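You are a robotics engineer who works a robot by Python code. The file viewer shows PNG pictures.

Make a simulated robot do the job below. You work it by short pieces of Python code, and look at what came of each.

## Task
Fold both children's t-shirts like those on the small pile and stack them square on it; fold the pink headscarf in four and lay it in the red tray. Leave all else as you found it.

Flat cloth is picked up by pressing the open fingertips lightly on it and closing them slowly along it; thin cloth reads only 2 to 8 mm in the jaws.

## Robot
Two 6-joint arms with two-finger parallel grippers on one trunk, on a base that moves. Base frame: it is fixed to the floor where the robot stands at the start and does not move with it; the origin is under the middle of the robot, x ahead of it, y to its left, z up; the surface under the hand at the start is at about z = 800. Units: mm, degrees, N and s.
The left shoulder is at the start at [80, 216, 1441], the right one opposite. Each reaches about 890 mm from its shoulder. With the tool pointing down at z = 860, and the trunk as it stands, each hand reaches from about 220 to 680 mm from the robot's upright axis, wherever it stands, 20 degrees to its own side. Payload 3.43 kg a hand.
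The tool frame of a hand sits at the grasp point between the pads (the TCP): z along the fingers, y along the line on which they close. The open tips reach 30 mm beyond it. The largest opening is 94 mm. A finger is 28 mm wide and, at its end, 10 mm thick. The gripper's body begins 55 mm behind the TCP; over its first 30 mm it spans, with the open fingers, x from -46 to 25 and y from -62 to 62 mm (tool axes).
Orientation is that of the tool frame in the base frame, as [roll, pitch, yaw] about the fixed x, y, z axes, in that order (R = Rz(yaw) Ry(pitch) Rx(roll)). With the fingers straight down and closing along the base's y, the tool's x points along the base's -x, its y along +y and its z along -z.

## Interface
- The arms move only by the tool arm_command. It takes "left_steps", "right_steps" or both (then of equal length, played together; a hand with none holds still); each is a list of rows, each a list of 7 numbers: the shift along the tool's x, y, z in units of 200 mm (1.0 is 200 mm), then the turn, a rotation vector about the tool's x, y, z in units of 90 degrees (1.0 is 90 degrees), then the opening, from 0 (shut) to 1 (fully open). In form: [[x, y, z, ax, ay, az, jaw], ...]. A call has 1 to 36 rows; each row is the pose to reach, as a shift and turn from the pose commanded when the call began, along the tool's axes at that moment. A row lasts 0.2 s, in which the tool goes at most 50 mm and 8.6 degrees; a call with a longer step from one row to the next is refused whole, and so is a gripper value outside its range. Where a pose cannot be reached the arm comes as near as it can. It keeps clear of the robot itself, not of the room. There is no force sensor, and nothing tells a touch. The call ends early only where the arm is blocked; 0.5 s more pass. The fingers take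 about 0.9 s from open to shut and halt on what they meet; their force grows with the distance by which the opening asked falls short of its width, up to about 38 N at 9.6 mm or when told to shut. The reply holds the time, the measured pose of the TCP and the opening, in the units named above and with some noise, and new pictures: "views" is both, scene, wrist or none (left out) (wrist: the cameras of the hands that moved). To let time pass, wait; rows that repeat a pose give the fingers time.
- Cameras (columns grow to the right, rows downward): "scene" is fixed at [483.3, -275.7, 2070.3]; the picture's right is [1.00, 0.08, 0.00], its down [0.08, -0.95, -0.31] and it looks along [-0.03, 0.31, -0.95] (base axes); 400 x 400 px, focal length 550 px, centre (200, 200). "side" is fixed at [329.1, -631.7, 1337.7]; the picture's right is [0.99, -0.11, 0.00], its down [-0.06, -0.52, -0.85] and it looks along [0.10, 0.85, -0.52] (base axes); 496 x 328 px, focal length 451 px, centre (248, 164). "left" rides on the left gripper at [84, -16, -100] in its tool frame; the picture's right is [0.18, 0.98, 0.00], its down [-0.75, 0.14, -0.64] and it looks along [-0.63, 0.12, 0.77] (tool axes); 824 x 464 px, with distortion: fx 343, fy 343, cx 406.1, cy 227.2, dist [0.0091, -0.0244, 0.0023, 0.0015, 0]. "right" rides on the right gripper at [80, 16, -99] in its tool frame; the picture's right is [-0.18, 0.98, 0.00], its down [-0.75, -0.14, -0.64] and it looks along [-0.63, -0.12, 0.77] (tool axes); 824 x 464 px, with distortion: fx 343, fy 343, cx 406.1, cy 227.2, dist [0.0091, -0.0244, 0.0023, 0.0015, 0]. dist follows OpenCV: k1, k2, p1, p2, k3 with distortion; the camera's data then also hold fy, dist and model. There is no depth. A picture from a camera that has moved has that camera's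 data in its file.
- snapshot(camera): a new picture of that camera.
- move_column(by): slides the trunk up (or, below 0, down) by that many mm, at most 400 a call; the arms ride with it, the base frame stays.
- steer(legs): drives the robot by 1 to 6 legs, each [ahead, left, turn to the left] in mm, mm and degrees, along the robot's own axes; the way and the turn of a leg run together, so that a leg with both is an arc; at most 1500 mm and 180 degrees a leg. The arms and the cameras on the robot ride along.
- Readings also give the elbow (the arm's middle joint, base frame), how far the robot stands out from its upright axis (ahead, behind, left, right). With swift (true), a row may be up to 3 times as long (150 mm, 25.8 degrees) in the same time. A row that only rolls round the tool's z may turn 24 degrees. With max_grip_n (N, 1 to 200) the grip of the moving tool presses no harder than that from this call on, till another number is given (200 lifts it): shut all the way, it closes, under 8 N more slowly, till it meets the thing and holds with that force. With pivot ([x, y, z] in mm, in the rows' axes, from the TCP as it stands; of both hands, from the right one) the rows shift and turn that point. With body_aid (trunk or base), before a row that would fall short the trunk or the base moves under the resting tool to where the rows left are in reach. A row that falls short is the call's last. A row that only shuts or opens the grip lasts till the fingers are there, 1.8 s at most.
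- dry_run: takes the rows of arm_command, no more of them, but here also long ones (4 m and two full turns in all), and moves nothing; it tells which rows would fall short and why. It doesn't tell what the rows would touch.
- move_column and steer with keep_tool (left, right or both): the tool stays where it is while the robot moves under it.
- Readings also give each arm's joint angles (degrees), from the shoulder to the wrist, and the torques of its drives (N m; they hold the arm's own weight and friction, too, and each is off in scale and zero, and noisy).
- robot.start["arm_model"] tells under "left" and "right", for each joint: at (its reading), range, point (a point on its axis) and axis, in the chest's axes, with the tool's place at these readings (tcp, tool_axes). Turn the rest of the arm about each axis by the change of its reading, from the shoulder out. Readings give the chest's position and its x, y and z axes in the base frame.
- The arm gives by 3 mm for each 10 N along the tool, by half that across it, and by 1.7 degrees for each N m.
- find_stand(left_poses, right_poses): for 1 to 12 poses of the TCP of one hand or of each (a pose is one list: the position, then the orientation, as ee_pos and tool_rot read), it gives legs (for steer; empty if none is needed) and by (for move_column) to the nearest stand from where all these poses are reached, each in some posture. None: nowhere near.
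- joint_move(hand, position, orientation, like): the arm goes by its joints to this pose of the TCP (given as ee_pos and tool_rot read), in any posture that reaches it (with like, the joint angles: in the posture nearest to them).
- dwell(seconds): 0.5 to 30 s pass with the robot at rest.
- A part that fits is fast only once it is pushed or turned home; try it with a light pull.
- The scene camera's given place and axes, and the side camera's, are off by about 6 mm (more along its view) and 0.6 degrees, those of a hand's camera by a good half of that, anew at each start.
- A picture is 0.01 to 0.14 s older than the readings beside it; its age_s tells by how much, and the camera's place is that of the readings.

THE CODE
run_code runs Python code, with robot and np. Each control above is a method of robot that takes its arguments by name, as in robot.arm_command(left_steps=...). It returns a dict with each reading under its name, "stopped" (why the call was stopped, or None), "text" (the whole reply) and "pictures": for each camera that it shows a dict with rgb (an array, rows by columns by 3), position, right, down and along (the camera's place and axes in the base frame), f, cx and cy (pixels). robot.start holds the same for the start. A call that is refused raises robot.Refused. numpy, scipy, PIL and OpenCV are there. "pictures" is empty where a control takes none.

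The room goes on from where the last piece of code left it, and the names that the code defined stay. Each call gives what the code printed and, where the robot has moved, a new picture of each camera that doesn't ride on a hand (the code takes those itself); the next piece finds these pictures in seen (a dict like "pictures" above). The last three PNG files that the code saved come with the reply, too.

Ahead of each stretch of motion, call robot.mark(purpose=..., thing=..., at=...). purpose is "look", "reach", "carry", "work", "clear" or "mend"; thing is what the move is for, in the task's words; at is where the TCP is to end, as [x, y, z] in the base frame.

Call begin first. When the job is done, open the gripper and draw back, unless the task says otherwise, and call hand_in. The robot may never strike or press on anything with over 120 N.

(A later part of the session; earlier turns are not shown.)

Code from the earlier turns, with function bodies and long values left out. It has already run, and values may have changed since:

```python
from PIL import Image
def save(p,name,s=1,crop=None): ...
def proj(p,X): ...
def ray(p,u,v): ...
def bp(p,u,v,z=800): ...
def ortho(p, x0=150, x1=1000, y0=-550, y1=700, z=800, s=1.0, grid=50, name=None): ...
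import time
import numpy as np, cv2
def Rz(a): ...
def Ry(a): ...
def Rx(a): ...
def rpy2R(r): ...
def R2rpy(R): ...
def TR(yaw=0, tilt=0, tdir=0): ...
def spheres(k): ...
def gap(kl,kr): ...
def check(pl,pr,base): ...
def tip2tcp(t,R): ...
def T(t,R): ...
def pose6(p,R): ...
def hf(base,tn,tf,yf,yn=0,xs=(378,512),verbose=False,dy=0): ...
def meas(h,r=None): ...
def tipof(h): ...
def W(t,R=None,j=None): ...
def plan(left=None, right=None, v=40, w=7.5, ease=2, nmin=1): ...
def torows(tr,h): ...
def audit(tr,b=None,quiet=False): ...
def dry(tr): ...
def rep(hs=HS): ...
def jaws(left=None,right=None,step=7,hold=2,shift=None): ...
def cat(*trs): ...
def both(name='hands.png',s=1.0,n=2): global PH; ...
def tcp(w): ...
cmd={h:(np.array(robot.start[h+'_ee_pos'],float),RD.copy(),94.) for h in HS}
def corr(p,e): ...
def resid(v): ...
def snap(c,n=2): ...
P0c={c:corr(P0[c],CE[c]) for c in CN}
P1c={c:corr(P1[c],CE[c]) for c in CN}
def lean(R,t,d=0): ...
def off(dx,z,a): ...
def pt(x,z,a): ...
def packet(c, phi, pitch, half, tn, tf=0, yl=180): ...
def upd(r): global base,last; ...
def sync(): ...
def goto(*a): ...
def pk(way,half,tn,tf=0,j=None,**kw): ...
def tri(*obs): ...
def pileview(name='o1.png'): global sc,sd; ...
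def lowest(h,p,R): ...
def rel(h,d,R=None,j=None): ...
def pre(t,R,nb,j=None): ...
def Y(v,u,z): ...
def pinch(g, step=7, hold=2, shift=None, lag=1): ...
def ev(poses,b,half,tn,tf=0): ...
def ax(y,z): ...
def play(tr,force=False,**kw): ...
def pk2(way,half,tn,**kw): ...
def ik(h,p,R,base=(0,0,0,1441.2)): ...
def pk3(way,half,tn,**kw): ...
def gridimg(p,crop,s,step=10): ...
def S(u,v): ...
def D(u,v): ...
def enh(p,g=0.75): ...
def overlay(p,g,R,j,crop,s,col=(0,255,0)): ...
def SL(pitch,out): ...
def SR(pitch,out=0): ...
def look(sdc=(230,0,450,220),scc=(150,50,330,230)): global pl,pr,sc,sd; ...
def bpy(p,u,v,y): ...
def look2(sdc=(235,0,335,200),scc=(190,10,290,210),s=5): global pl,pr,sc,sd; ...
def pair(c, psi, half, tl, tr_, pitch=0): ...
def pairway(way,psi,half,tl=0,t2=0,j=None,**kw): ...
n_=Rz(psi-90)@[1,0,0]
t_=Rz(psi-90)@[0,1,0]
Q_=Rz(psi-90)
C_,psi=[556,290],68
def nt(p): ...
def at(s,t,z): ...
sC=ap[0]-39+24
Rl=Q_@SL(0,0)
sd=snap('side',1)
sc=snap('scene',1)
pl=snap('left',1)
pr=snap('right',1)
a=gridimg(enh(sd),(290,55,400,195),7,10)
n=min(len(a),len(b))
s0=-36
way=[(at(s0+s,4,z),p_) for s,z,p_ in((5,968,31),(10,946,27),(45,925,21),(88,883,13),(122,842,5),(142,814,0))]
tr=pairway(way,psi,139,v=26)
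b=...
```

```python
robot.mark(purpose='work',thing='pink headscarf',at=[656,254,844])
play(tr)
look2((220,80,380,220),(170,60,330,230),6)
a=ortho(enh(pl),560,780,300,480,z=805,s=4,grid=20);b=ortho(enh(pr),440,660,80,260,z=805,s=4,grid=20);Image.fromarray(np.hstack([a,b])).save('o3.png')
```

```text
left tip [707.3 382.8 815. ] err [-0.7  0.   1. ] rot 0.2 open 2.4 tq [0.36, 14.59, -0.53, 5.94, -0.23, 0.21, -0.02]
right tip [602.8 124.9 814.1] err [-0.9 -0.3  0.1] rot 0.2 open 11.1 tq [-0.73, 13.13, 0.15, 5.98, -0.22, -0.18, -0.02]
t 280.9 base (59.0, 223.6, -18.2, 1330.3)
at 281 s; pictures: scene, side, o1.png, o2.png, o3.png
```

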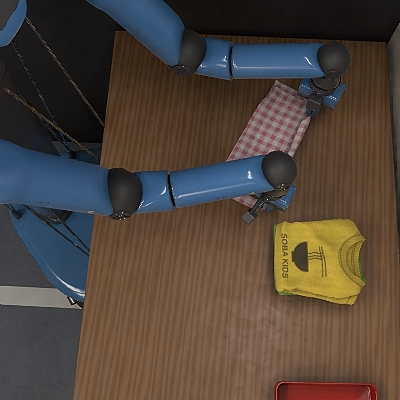

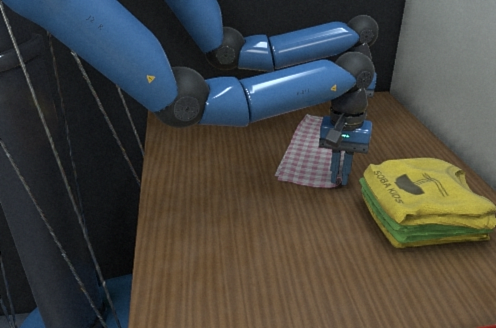

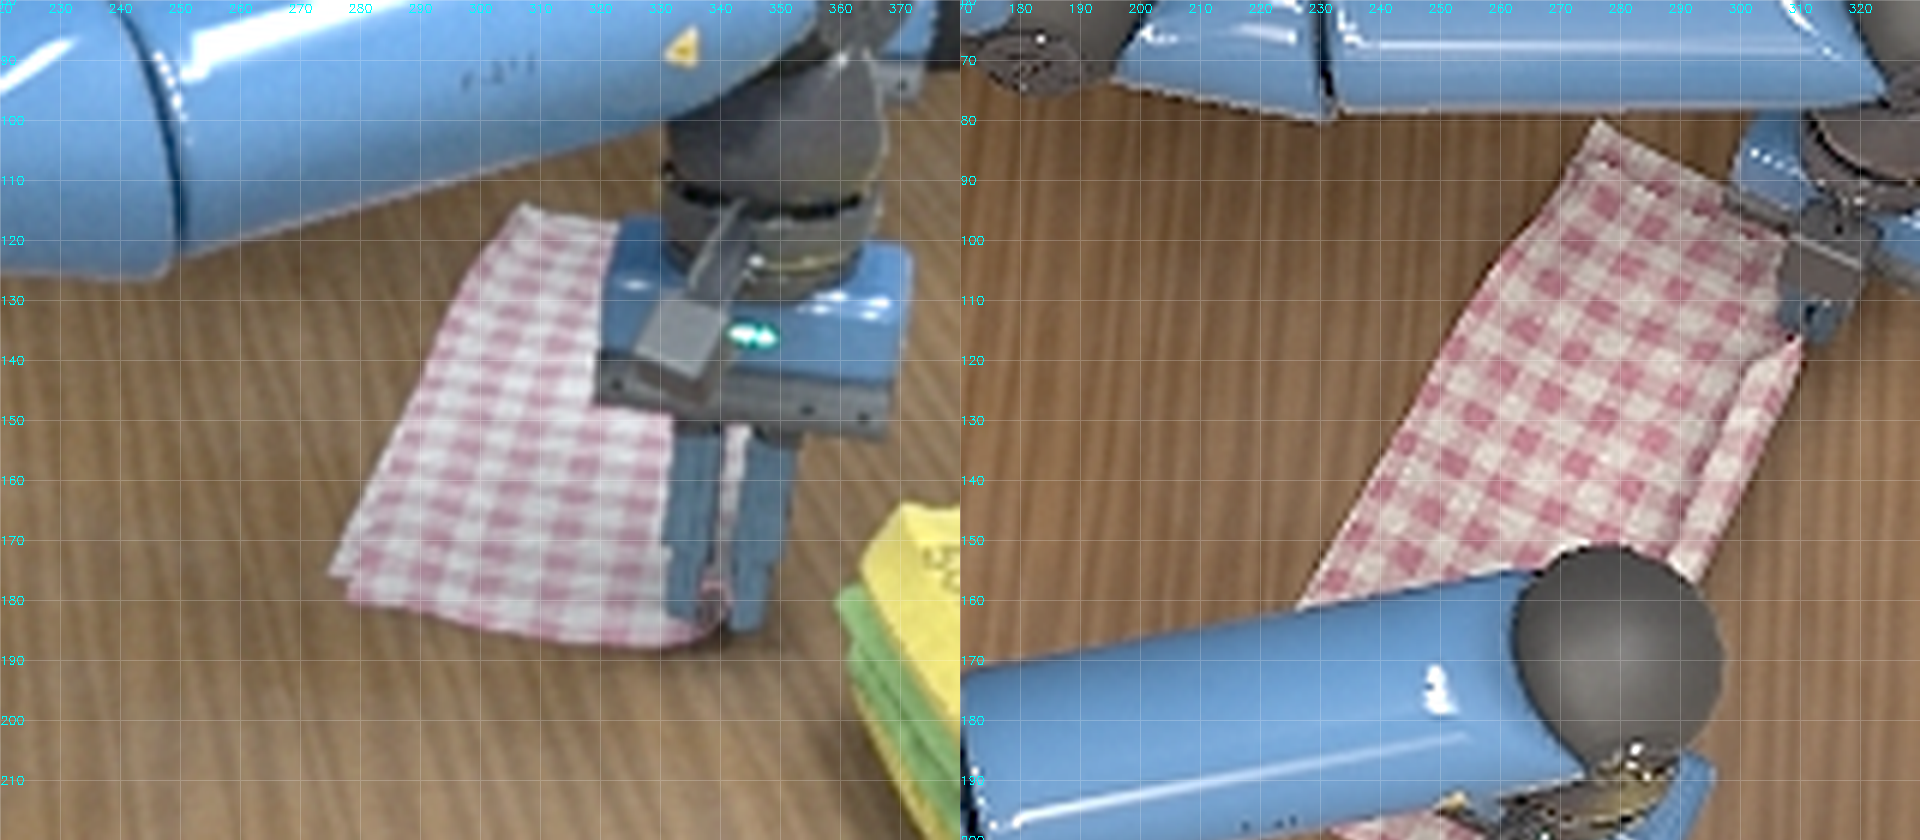

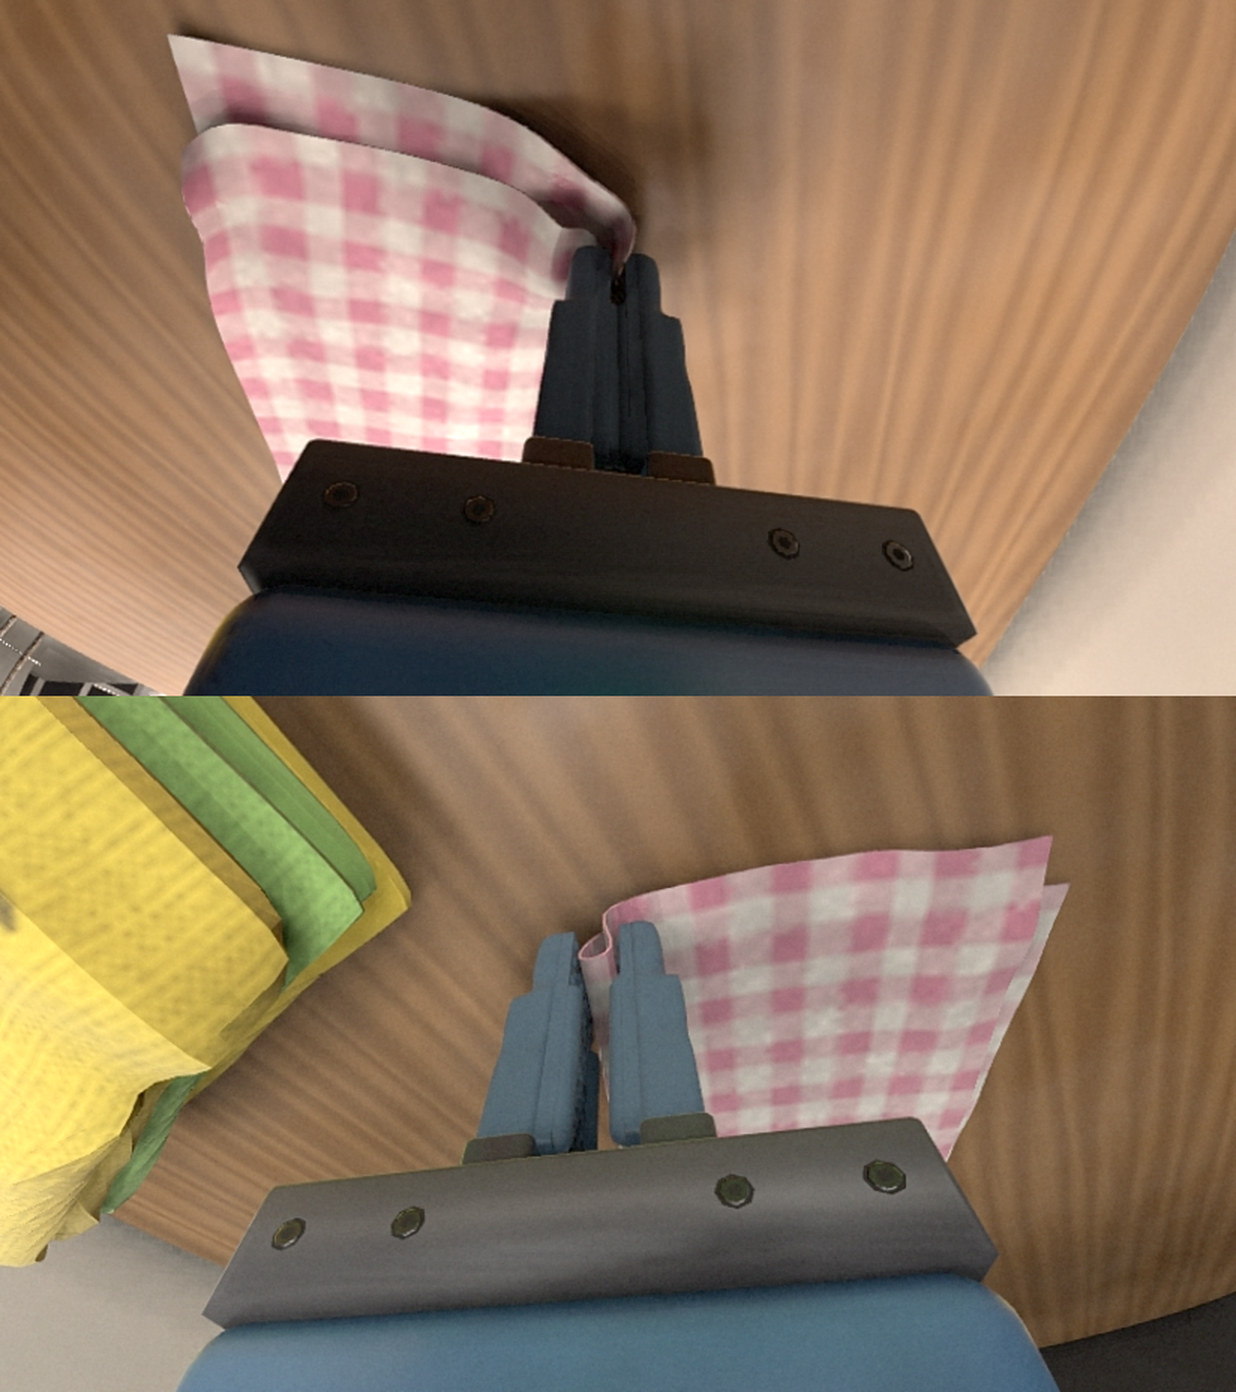

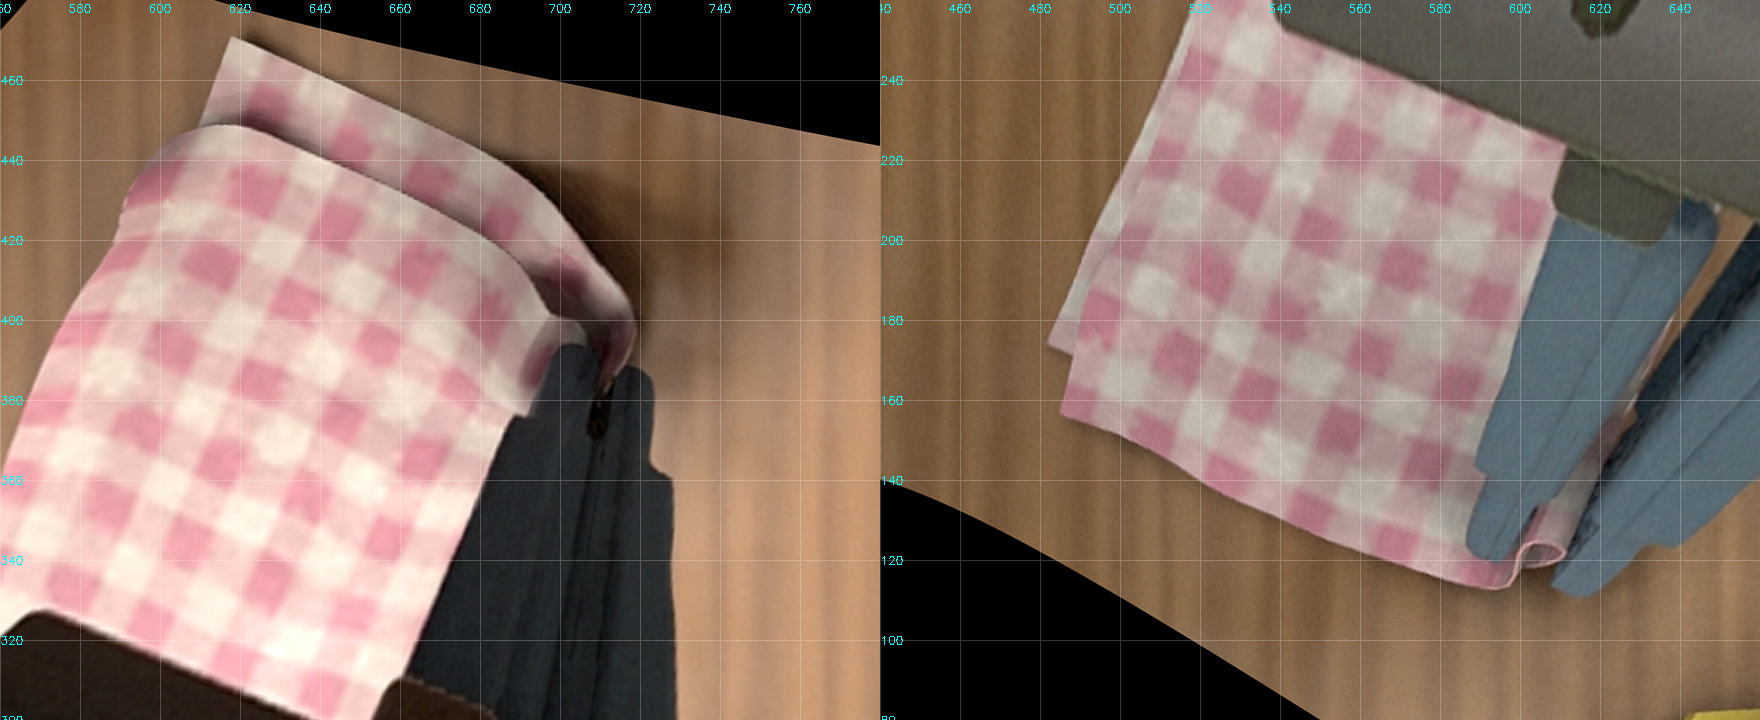

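```python
robot.mark(purpose='clear',thing='pink headscarf',at=[690,240,900])
tr=plan(left=[rel('left',5*n_+[0,0,1],None,28)],right=[rel('right',5*n_+[0,0,1],None,30)],nmin=3);play(tr)
tr=plan(left=[rel('left',30*n_+[0,0,1],None,30),rel('left',52*n_+[0,0,3],None,30),W(at(150,135,880),Q_@SL(6,0),40)],right=[rel('right',16*n_+6*t_+[0,0,2],None,30),rel('right',24*n_+14*t_+[0,0,14],None,30),W(at(128,-95,890),Q_@SR(8),40)],v=18)
audit(tr);print([lowest('right',*x[:2])[1:] for x in tr['right'][::2]]);play(tr)
pl=snap('left',6);pr=snap('right',6);sc=snap('scene',6);sd=snap('side',6)
save(np.vstack([enh(pl)['rgb'],enh(pr)['rgb']]),'o2.png',1.5)
Image.fromarray(gridimg(enh(sd),(260,100,380,200),9,10)).save('o1.png')
```

```text
left tip [712.  381.6 814.3] err [-0.6  0.7 -0.7] rot 0.2 open 28.5 tq [-0.11, 16.25, -0.5, 6.95, -0.01, 0.04, -0.08]
right tip [607.8 123.4 814.8] err [-0.5  0.1 -0.2] rot 0.3 open 30.3 tq [-0.25, 13.58, -0.07, 6.03, -0.08, 0.06, -0.06]
t 282.0 base (59.6, 223.9, -18.2, 1330.2)
rows 10 margins L,R,gap [ 10.  15. 126.] at [9 9 9]
[(array([686., 142., 900.]), array([594.,  63., 928.])), (array([701., 142., 902.]), array([609.,  63., 930.])), (array([596., 197., 922.]), array([578.,  88., 950.])), (array([593., 211., 946.]), array([573., 103., 975.])), (array([589., 222., 962.]), array([567., 114., 993.]))]
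left tip [745.9 359.7 879.3] err [ 0.3  0.8 -0.7] rot 0.2 open 40.5 tq [-0.38, 18.15, -0.6, 6.32, 0.02, 0.13, -0.05]
right tip [638.7 154.  889.9] err [-0.4 -0.  -0.1] rot 0.2 open 40.2 tq [-0.61, 14.18, -0.02, 6.04, -0.17, 0.26, -0.06]
t 284.6 base (60.0, 224.0, -18.2, 1330.2)
at 285 s; pictures: scene, side, o2.png, o1.png
```

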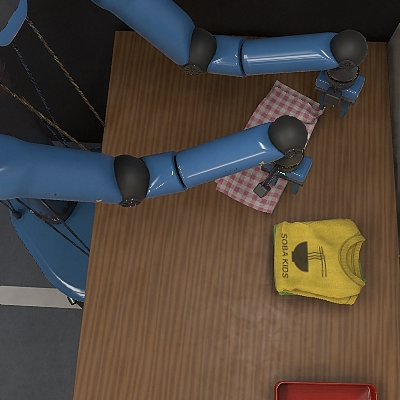

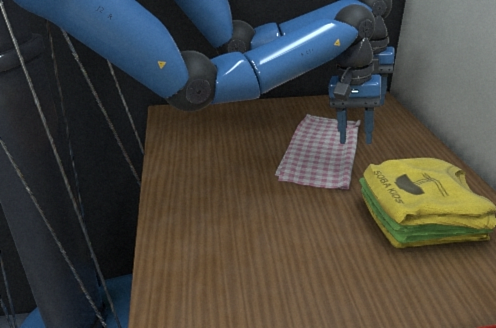

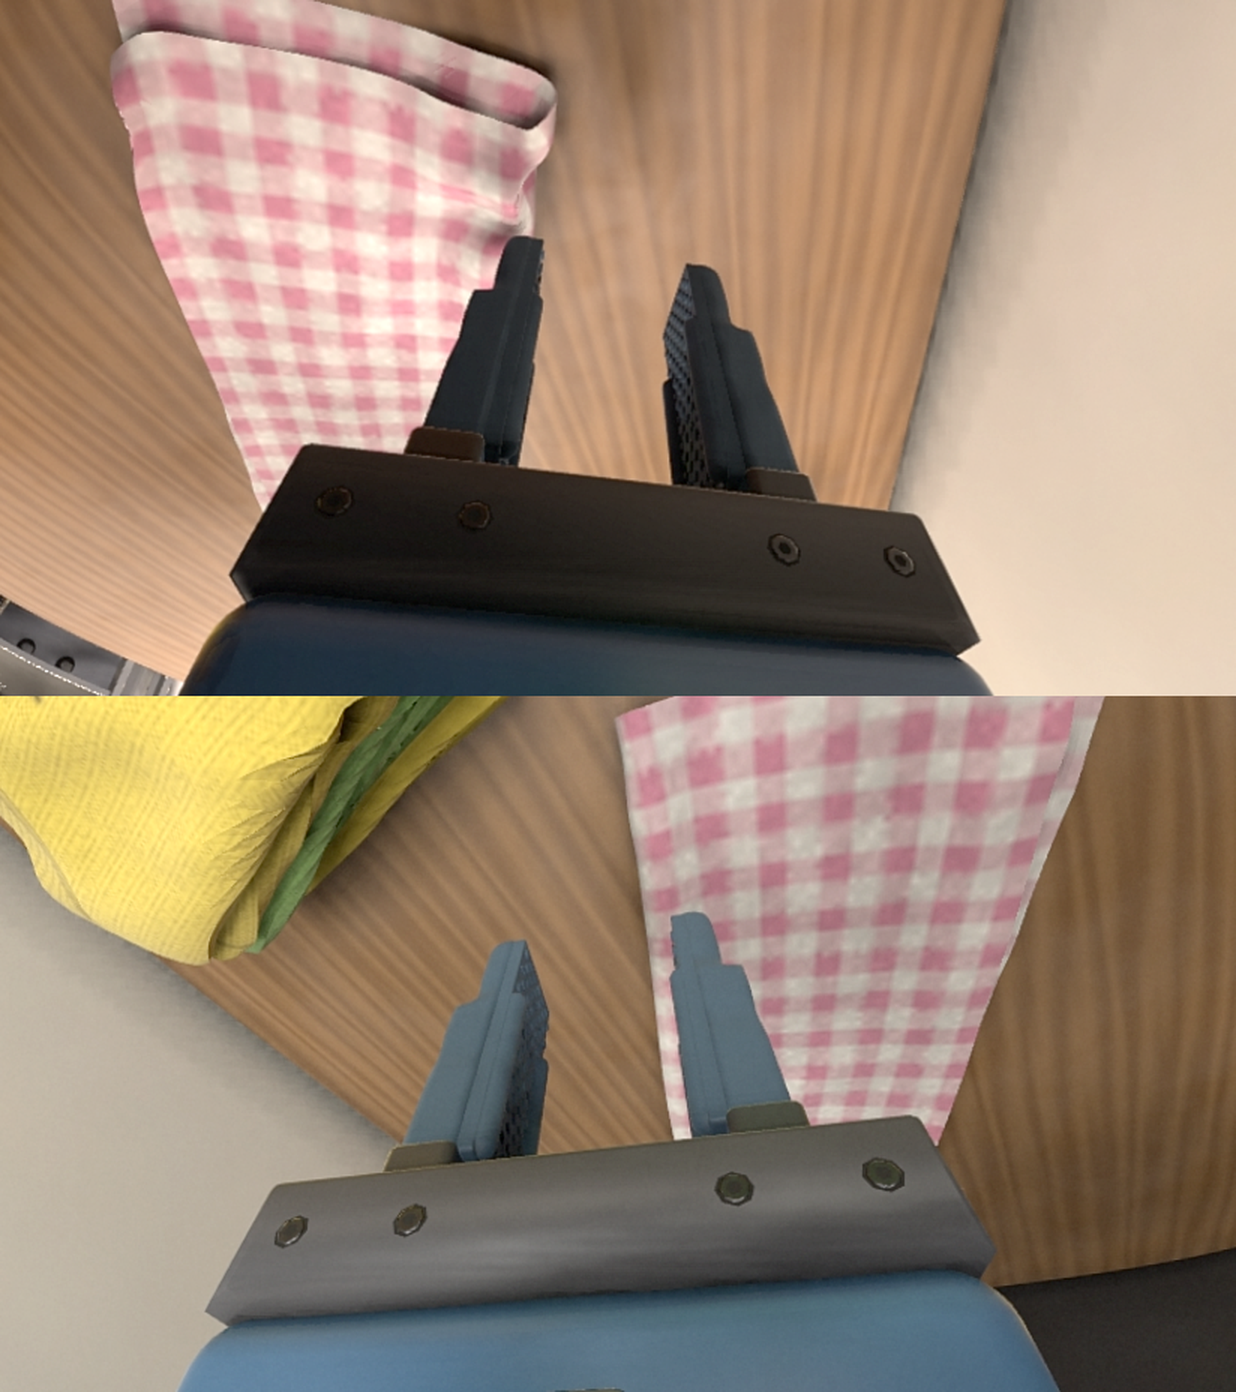

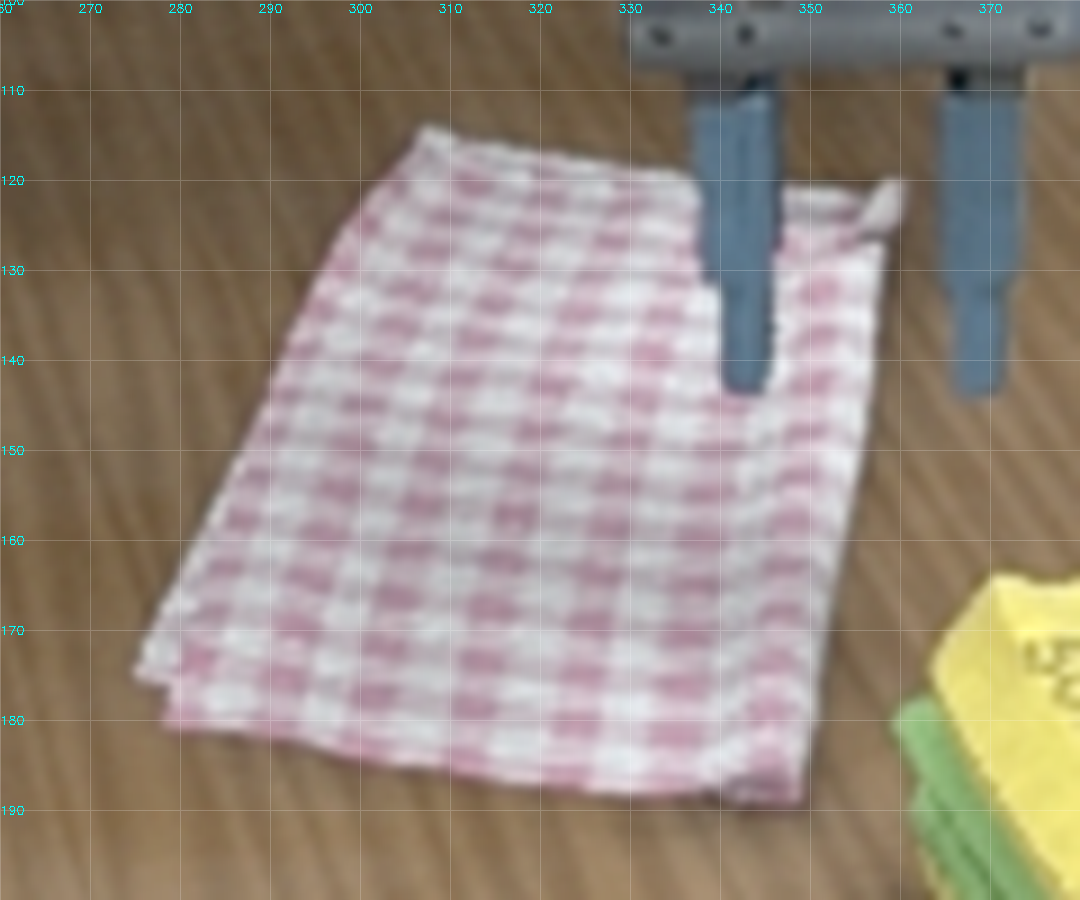

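```python
a=ortho(enh(sc),440,780,70,500,z=804,s=2.6,grid=20,name='o1.png')
pts={'A':bp(sd,278.3,180.5,803),'C':bp(sd,275.3,175.3,802),'D':bp(sd,307,114,802),'Fr':bp(sd,349,189,805),'Fl':bp(pl,370,62,808),'B':bp(pl,90,24,812),'Fr2':bp(pr,410,13,808)}
for k,v in pts.items(): print(k,np.round(v),nt(v))
print('scene',[nt(bp(sc,u,v,803)) for u,v in((276.5,80),(272,213))])
print('fold edge',[nt(bp(pr,u,v,810)) for u,v in((412,40),(428,140),(449,290))],'hem',[nt(bp(pr,u,v,803)) for u,v in((715,65),(665,195),(628,295))])
```

```text
A [480. 152. 803.] [ -19. -157.  803.]
C [477. 174. 802.] [ -30. -137.  802.]
D [615. 472. 802.] [-14. 191. 802.]
Fr [618. 101. 805.] [ 129. -152.  805.]
Fl [743. 398. 808.] [132. 170. 808.]
B [620. 448. 812.] [  1. 170. 812.]
Fr2 [620. 107. 808.] [ 128. -146.  808.]
scene [array([-12., 189., 803.]), array([ 129., -143.,  803.])]
fold edge [array([ 128., -134.,  810.]), array([128., -74., 810.]), array([130.,  80., 810.])] hem [array([-28., -98., 803.]), array([-26., -13., 803.]), array([-25.,  95., 803.])]
at 285 s; pictures: o1.png
```

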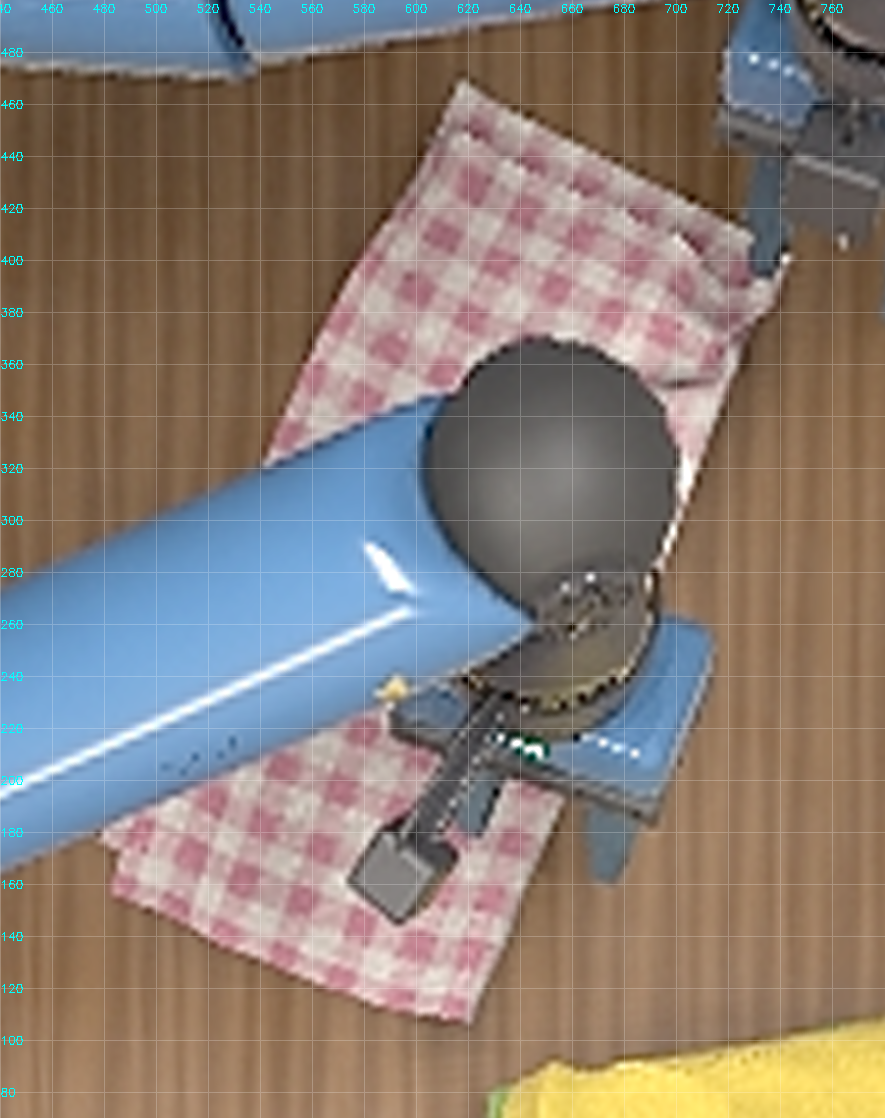

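```python
c2=at(51.5,15,0);psi2=156.5
for zc in (1300,1280,1260):
    for tl,t2 in((14,-4),(16,-6),(16,-8)):
        l,r_=pair([*c2[:2],803],psi2,54,tl,t2);print(zc,tl,t2,np.round(check(T(*l),T(*r_),(60,224,-18.2,zc))))
for b in ((60,0,-25),(60,20,-30),(60,-40,-22),(50,-80,-20)):
  for zc in (1280,1340,1400):
    o=[]
    for c,pi in(([835,-385,985],50),([825,-385,950],48),([760,-385,885],44),([700,-385,832],38)):
        l,r_=pair(c,91,54,16,-6,pi);o.append(np.round(check(T(*l),T(*r_),(*b,zc))))
    print(b,zc,*o)
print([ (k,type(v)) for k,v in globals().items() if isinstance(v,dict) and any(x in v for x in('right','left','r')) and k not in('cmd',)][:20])
ims=[ortho(enh(P_[h]),550,950,-650,-200,z=830,s=1.6,grid=50) for P_,h in((P0c,'right'),(P1c,'right')) if h in P_]
Image.fromarray(np.hstack(ims)).save('o1.png')
```

```text
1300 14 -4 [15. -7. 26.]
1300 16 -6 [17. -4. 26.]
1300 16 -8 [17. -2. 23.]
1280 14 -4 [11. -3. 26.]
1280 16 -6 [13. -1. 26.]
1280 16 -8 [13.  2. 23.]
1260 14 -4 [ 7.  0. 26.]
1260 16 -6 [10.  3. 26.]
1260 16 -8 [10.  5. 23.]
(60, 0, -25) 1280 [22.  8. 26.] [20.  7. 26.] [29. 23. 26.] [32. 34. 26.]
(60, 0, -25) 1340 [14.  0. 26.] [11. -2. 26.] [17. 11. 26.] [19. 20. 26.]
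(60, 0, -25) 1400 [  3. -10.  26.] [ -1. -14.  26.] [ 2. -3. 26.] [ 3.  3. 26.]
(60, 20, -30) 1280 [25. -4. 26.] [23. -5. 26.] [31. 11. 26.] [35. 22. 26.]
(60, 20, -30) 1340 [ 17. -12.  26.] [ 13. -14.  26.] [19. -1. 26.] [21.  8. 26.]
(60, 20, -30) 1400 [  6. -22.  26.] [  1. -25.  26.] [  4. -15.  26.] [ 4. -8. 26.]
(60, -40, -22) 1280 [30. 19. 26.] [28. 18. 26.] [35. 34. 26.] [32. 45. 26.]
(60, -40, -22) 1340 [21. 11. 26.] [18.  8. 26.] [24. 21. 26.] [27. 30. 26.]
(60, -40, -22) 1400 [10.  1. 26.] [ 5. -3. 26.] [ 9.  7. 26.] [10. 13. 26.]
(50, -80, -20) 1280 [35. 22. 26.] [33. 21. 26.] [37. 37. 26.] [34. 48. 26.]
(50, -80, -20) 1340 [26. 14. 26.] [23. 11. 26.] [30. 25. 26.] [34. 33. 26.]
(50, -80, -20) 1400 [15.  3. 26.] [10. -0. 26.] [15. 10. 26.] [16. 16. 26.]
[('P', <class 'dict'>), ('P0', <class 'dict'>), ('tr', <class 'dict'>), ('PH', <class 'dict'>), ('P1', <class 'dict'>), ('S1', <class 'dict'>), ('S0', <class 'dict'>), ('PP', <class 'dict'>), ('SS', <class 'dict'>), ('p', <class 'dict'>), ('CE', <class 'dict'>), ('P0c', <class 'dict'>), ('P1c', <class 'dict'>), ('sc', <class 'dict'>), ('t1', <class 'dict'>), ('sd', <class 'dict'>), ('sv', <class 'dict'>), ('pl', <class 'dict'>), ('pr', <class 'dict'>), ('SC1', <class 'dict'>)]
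at 285 s; pictures: o1.png
```

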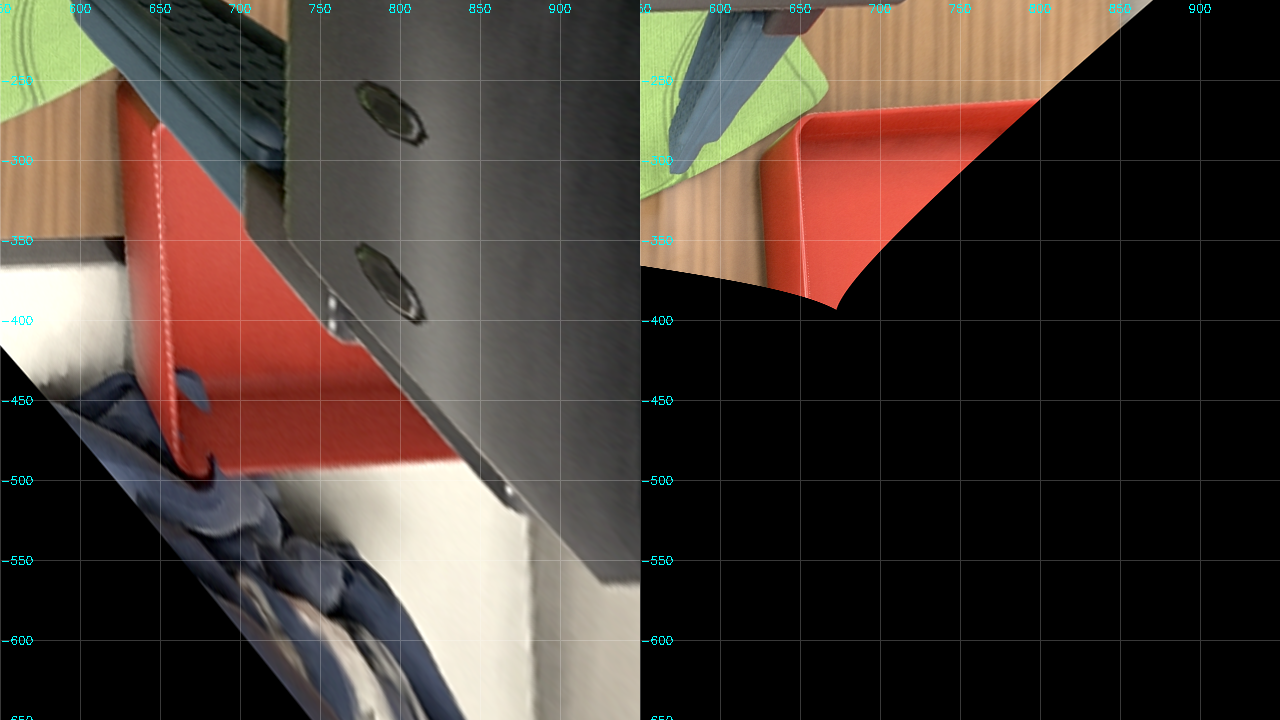

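```python
TL,T2,H2=16,-6,54
l,r_=pair([*c2[:2],801.2],psi2,H2,TL,T2)
gl=l[0]+[0,0,14*np.sin(np.radians(TL))];gr=r_[0]+[0,0,14*np.sin(np.radians(-T2))];Rl2,Rr2=l[1],r_[1]
robot.mark(purpose='reach',thing='pink headscarf',at=[*np.round(c2[:2]),833])
Rlm=Rz(psi-90+45)@SL(8,-8);Rrm=Rz(psi-90+45)@SR(6,3)
tr=plan(left=[W(at(60,100,893),Rlm,50),W(gl+[0,0,90],Rl2,58)],right=[W(at(115,-40,895),Rrm,50),W(gr+[0,0,90],Rr2,58)])
audit(tr);play(tr)
r=robot.move_column(by=-62);upd(r);sync();print(base,tipof('left'),tipof('right'))
pl=snap('left',4);pr=snap('right',4)
a=overlay(pl,gl,Rl2,58,(0,0,824,330),1.9);b=overlay(pr,gr,Rr2,58,(0,0,824,330),1.9)
Image.fromarray(np.vstack([a,b])).save('o1.png')
```

```text
rows 14 margins L,R,gap [ 3.  6. 23.] at [ 8 13 11]
left tip [560.  306.2 894.2] err [ 0.1  0.1 -0.9] rot 0.2 open 58.5 tq [0.11, 8.42, -0.6, 6.06, 0.12, 0.31, -0.12]
right tip [658.4 263.3 892.1] err [-0.4  0.3 -0.6] rot 0.1 open 58.2 tq [0.4, 16.76, 0.12, 5.93, -0.15, 0.04, -0.07]
t 288.1 base (59.8, 224.1, -18.2, 1330.2)
(59.6, 223.9, -18.2, 1268.4) [559.78328042 306.00269583 832.96214912] [658.57576641 262.94958118 830.06434314]
at 289 s; pictures: scene, side, o1.png
```

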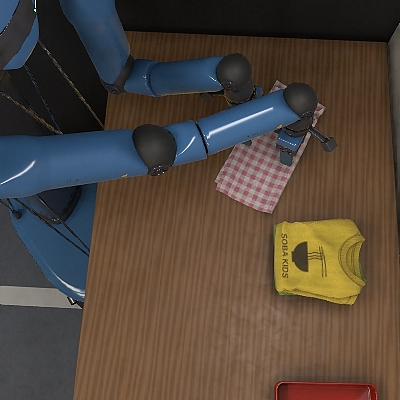

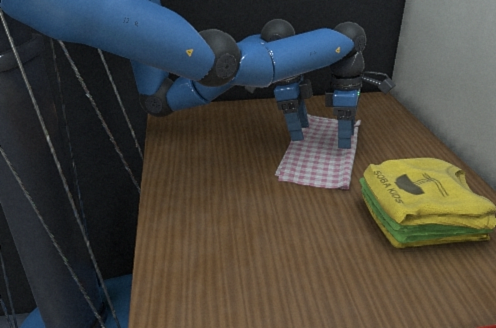

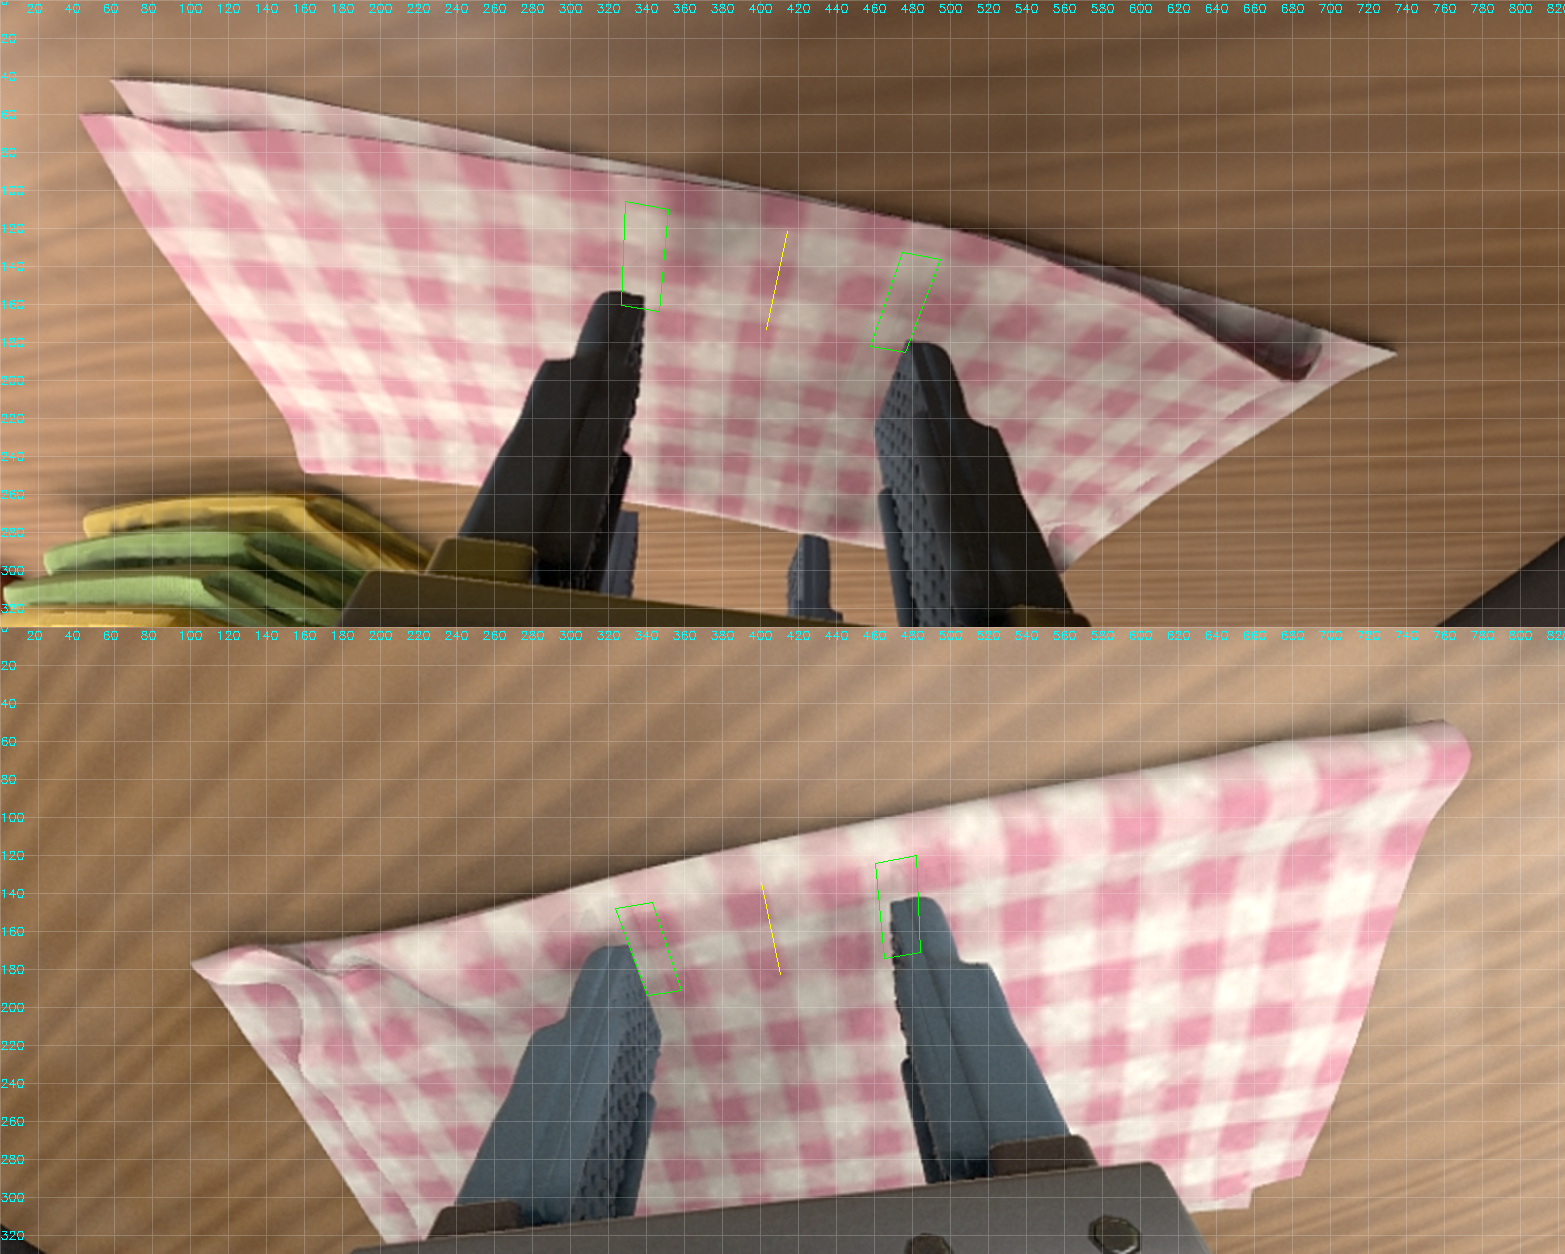

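```python
print(nt(bp(pr,772,66,808)),nt(bp(pr,102,177,810)),nt(bp(pl,42,60,803)),nt(bp(pl,58,41,802)),nt(bp(pl,735,186,802)),nt(bp(pl,692,175,808)),nt(gl),nt(gr))
tr=plan(left=[W(gl+[0,0,0.3],Rl2,58)],right=[W(gr+[0,0,0.3],Rr2,58)],v=11);audit(tr);play(tr)
pl=snap('left',3);pr=snap('right',3)
save(np.vstack([enh(pl)['rgb'][:340],enh(pr)['rgb'][:340]]),'o2.png',1.8)
```

```text
[ 120. -149.  808.] [131. 169. 810.] [ -21. -144.  803.] [ -30. -131.  802.] [-10. 191. 802.] [-17. 155. 808.] [ -2.  16. 805.] [105.  14. 803.]
rows 5 margins L,R,gap [ 6.  1. 26.] at [0 4 0]
left tip [559.7 306.1 805.9] err [-0.2 -0.   0.5] rot 0.1 open 58.5 tq [-0.07, 6.84, -0.61, 5.82, 0.04, 0.17, -0.05]
right tip [658.6 263.  803.3] err [-0.3 -0.   0.3] rot 0.1 open 58.2 tq [-0.46, 16.58, 0.1, 6.29, -0.12, 0.18, -0.09]
t 291.0 base (59.4, 223.9, -18.2, 1268.4)
at 291 s; pictures: scene, side, o2.png
```

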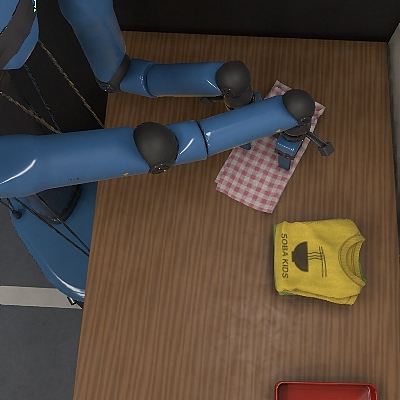

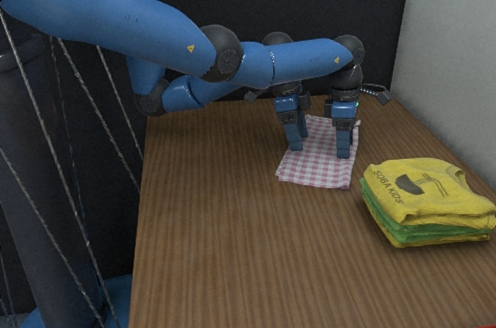

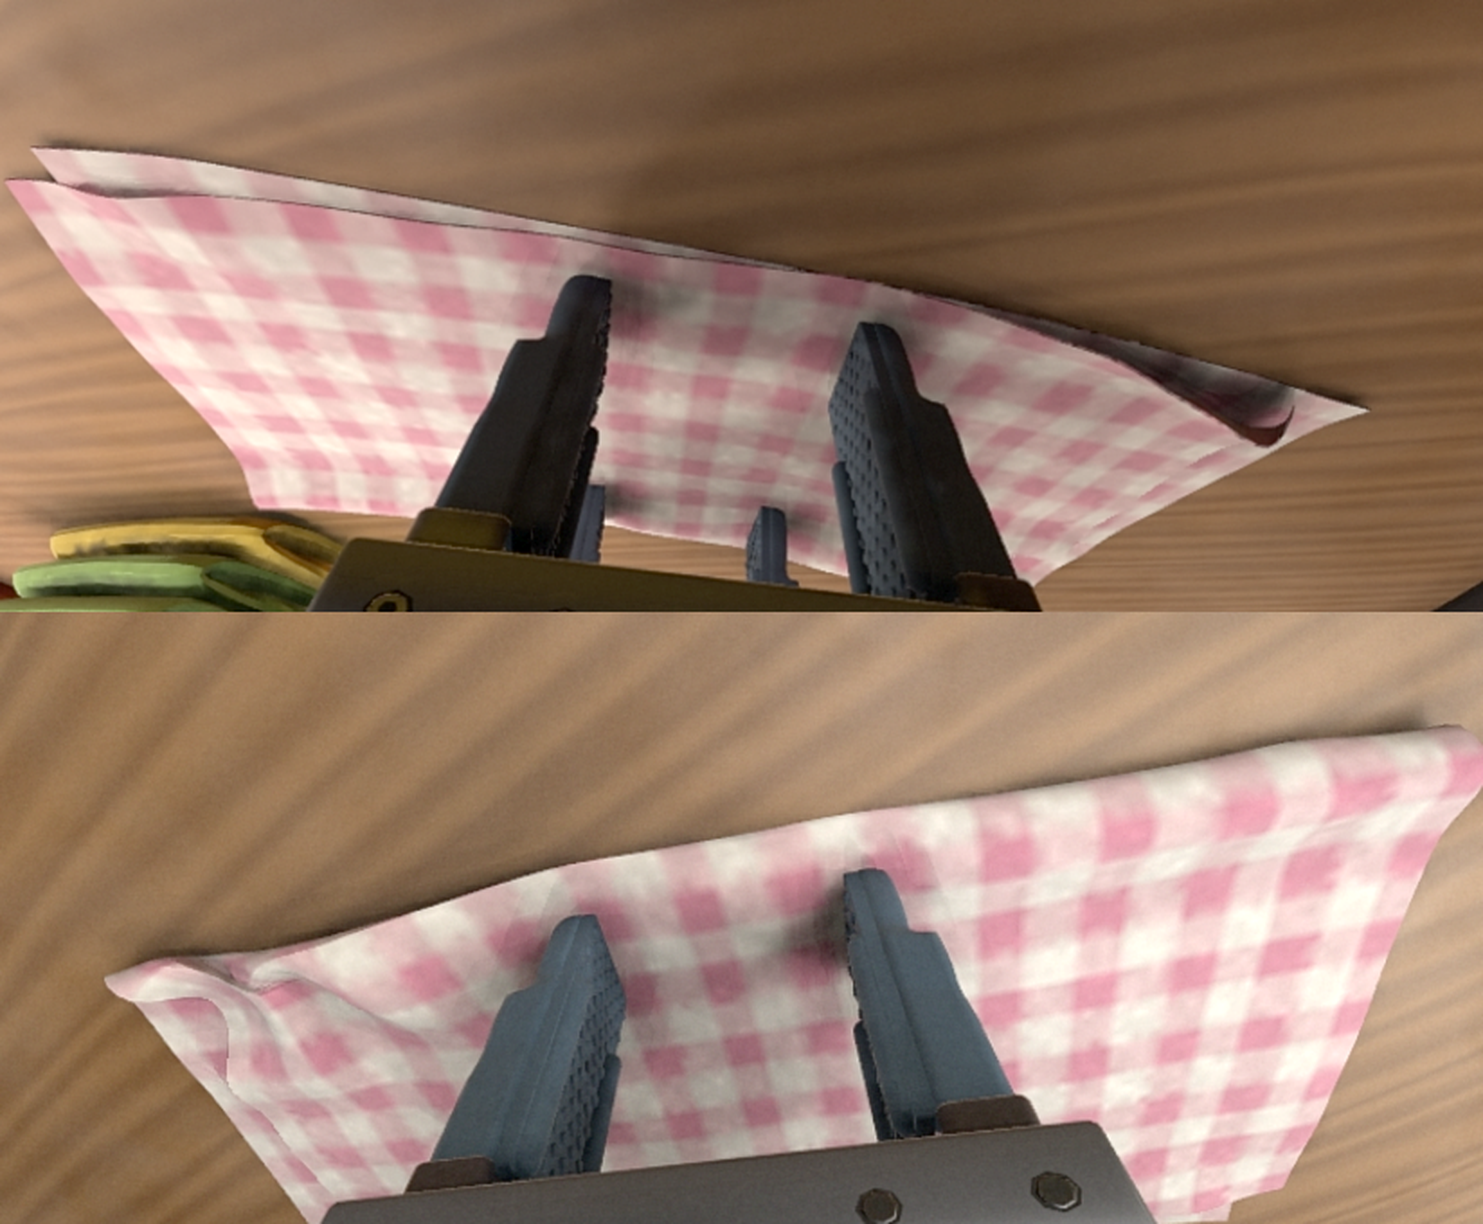

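```python
for h in ('left','right'):
    p_,R_,j_=cmd[h]
tr=pinch(['left','right'],step=7,hold=2,shift={'left':[0,0,0.8],'right':[0,0,0.8]},lag=1)
for h in tr: tr[h]=[(p+[0,0,-1.2 if h=='right' else -0.9],R,j) for p,R,j in tr[h]]
play(tr)
pl=snap('left',3);pr=snap('right',3)
save(np.vstack([enh(pl)['rgb'][:340],enh(pr)['rgb'][:340]]),'o2.png',1.8)
```

```text
left tip [559.5 306.  805.9] err [-0.3 -0.   0.6] rot 0.3 open 11.7 tq [-0.06, 6.01, -0.49, 5.55, 0.04, -0.2, -0.06]
right tip [658.2 263.9 805.2] err [-0.6  1.   2.6] rot 0.2 open 6.6 tq [1.21, 15.75, 0.23, 5.14, -0.33, 0.37, -0.1]
t 304.7 base (58.9, 224.0, -18.2, 1268.5)
at 305 s; pictures: scene, side, o2.png
```

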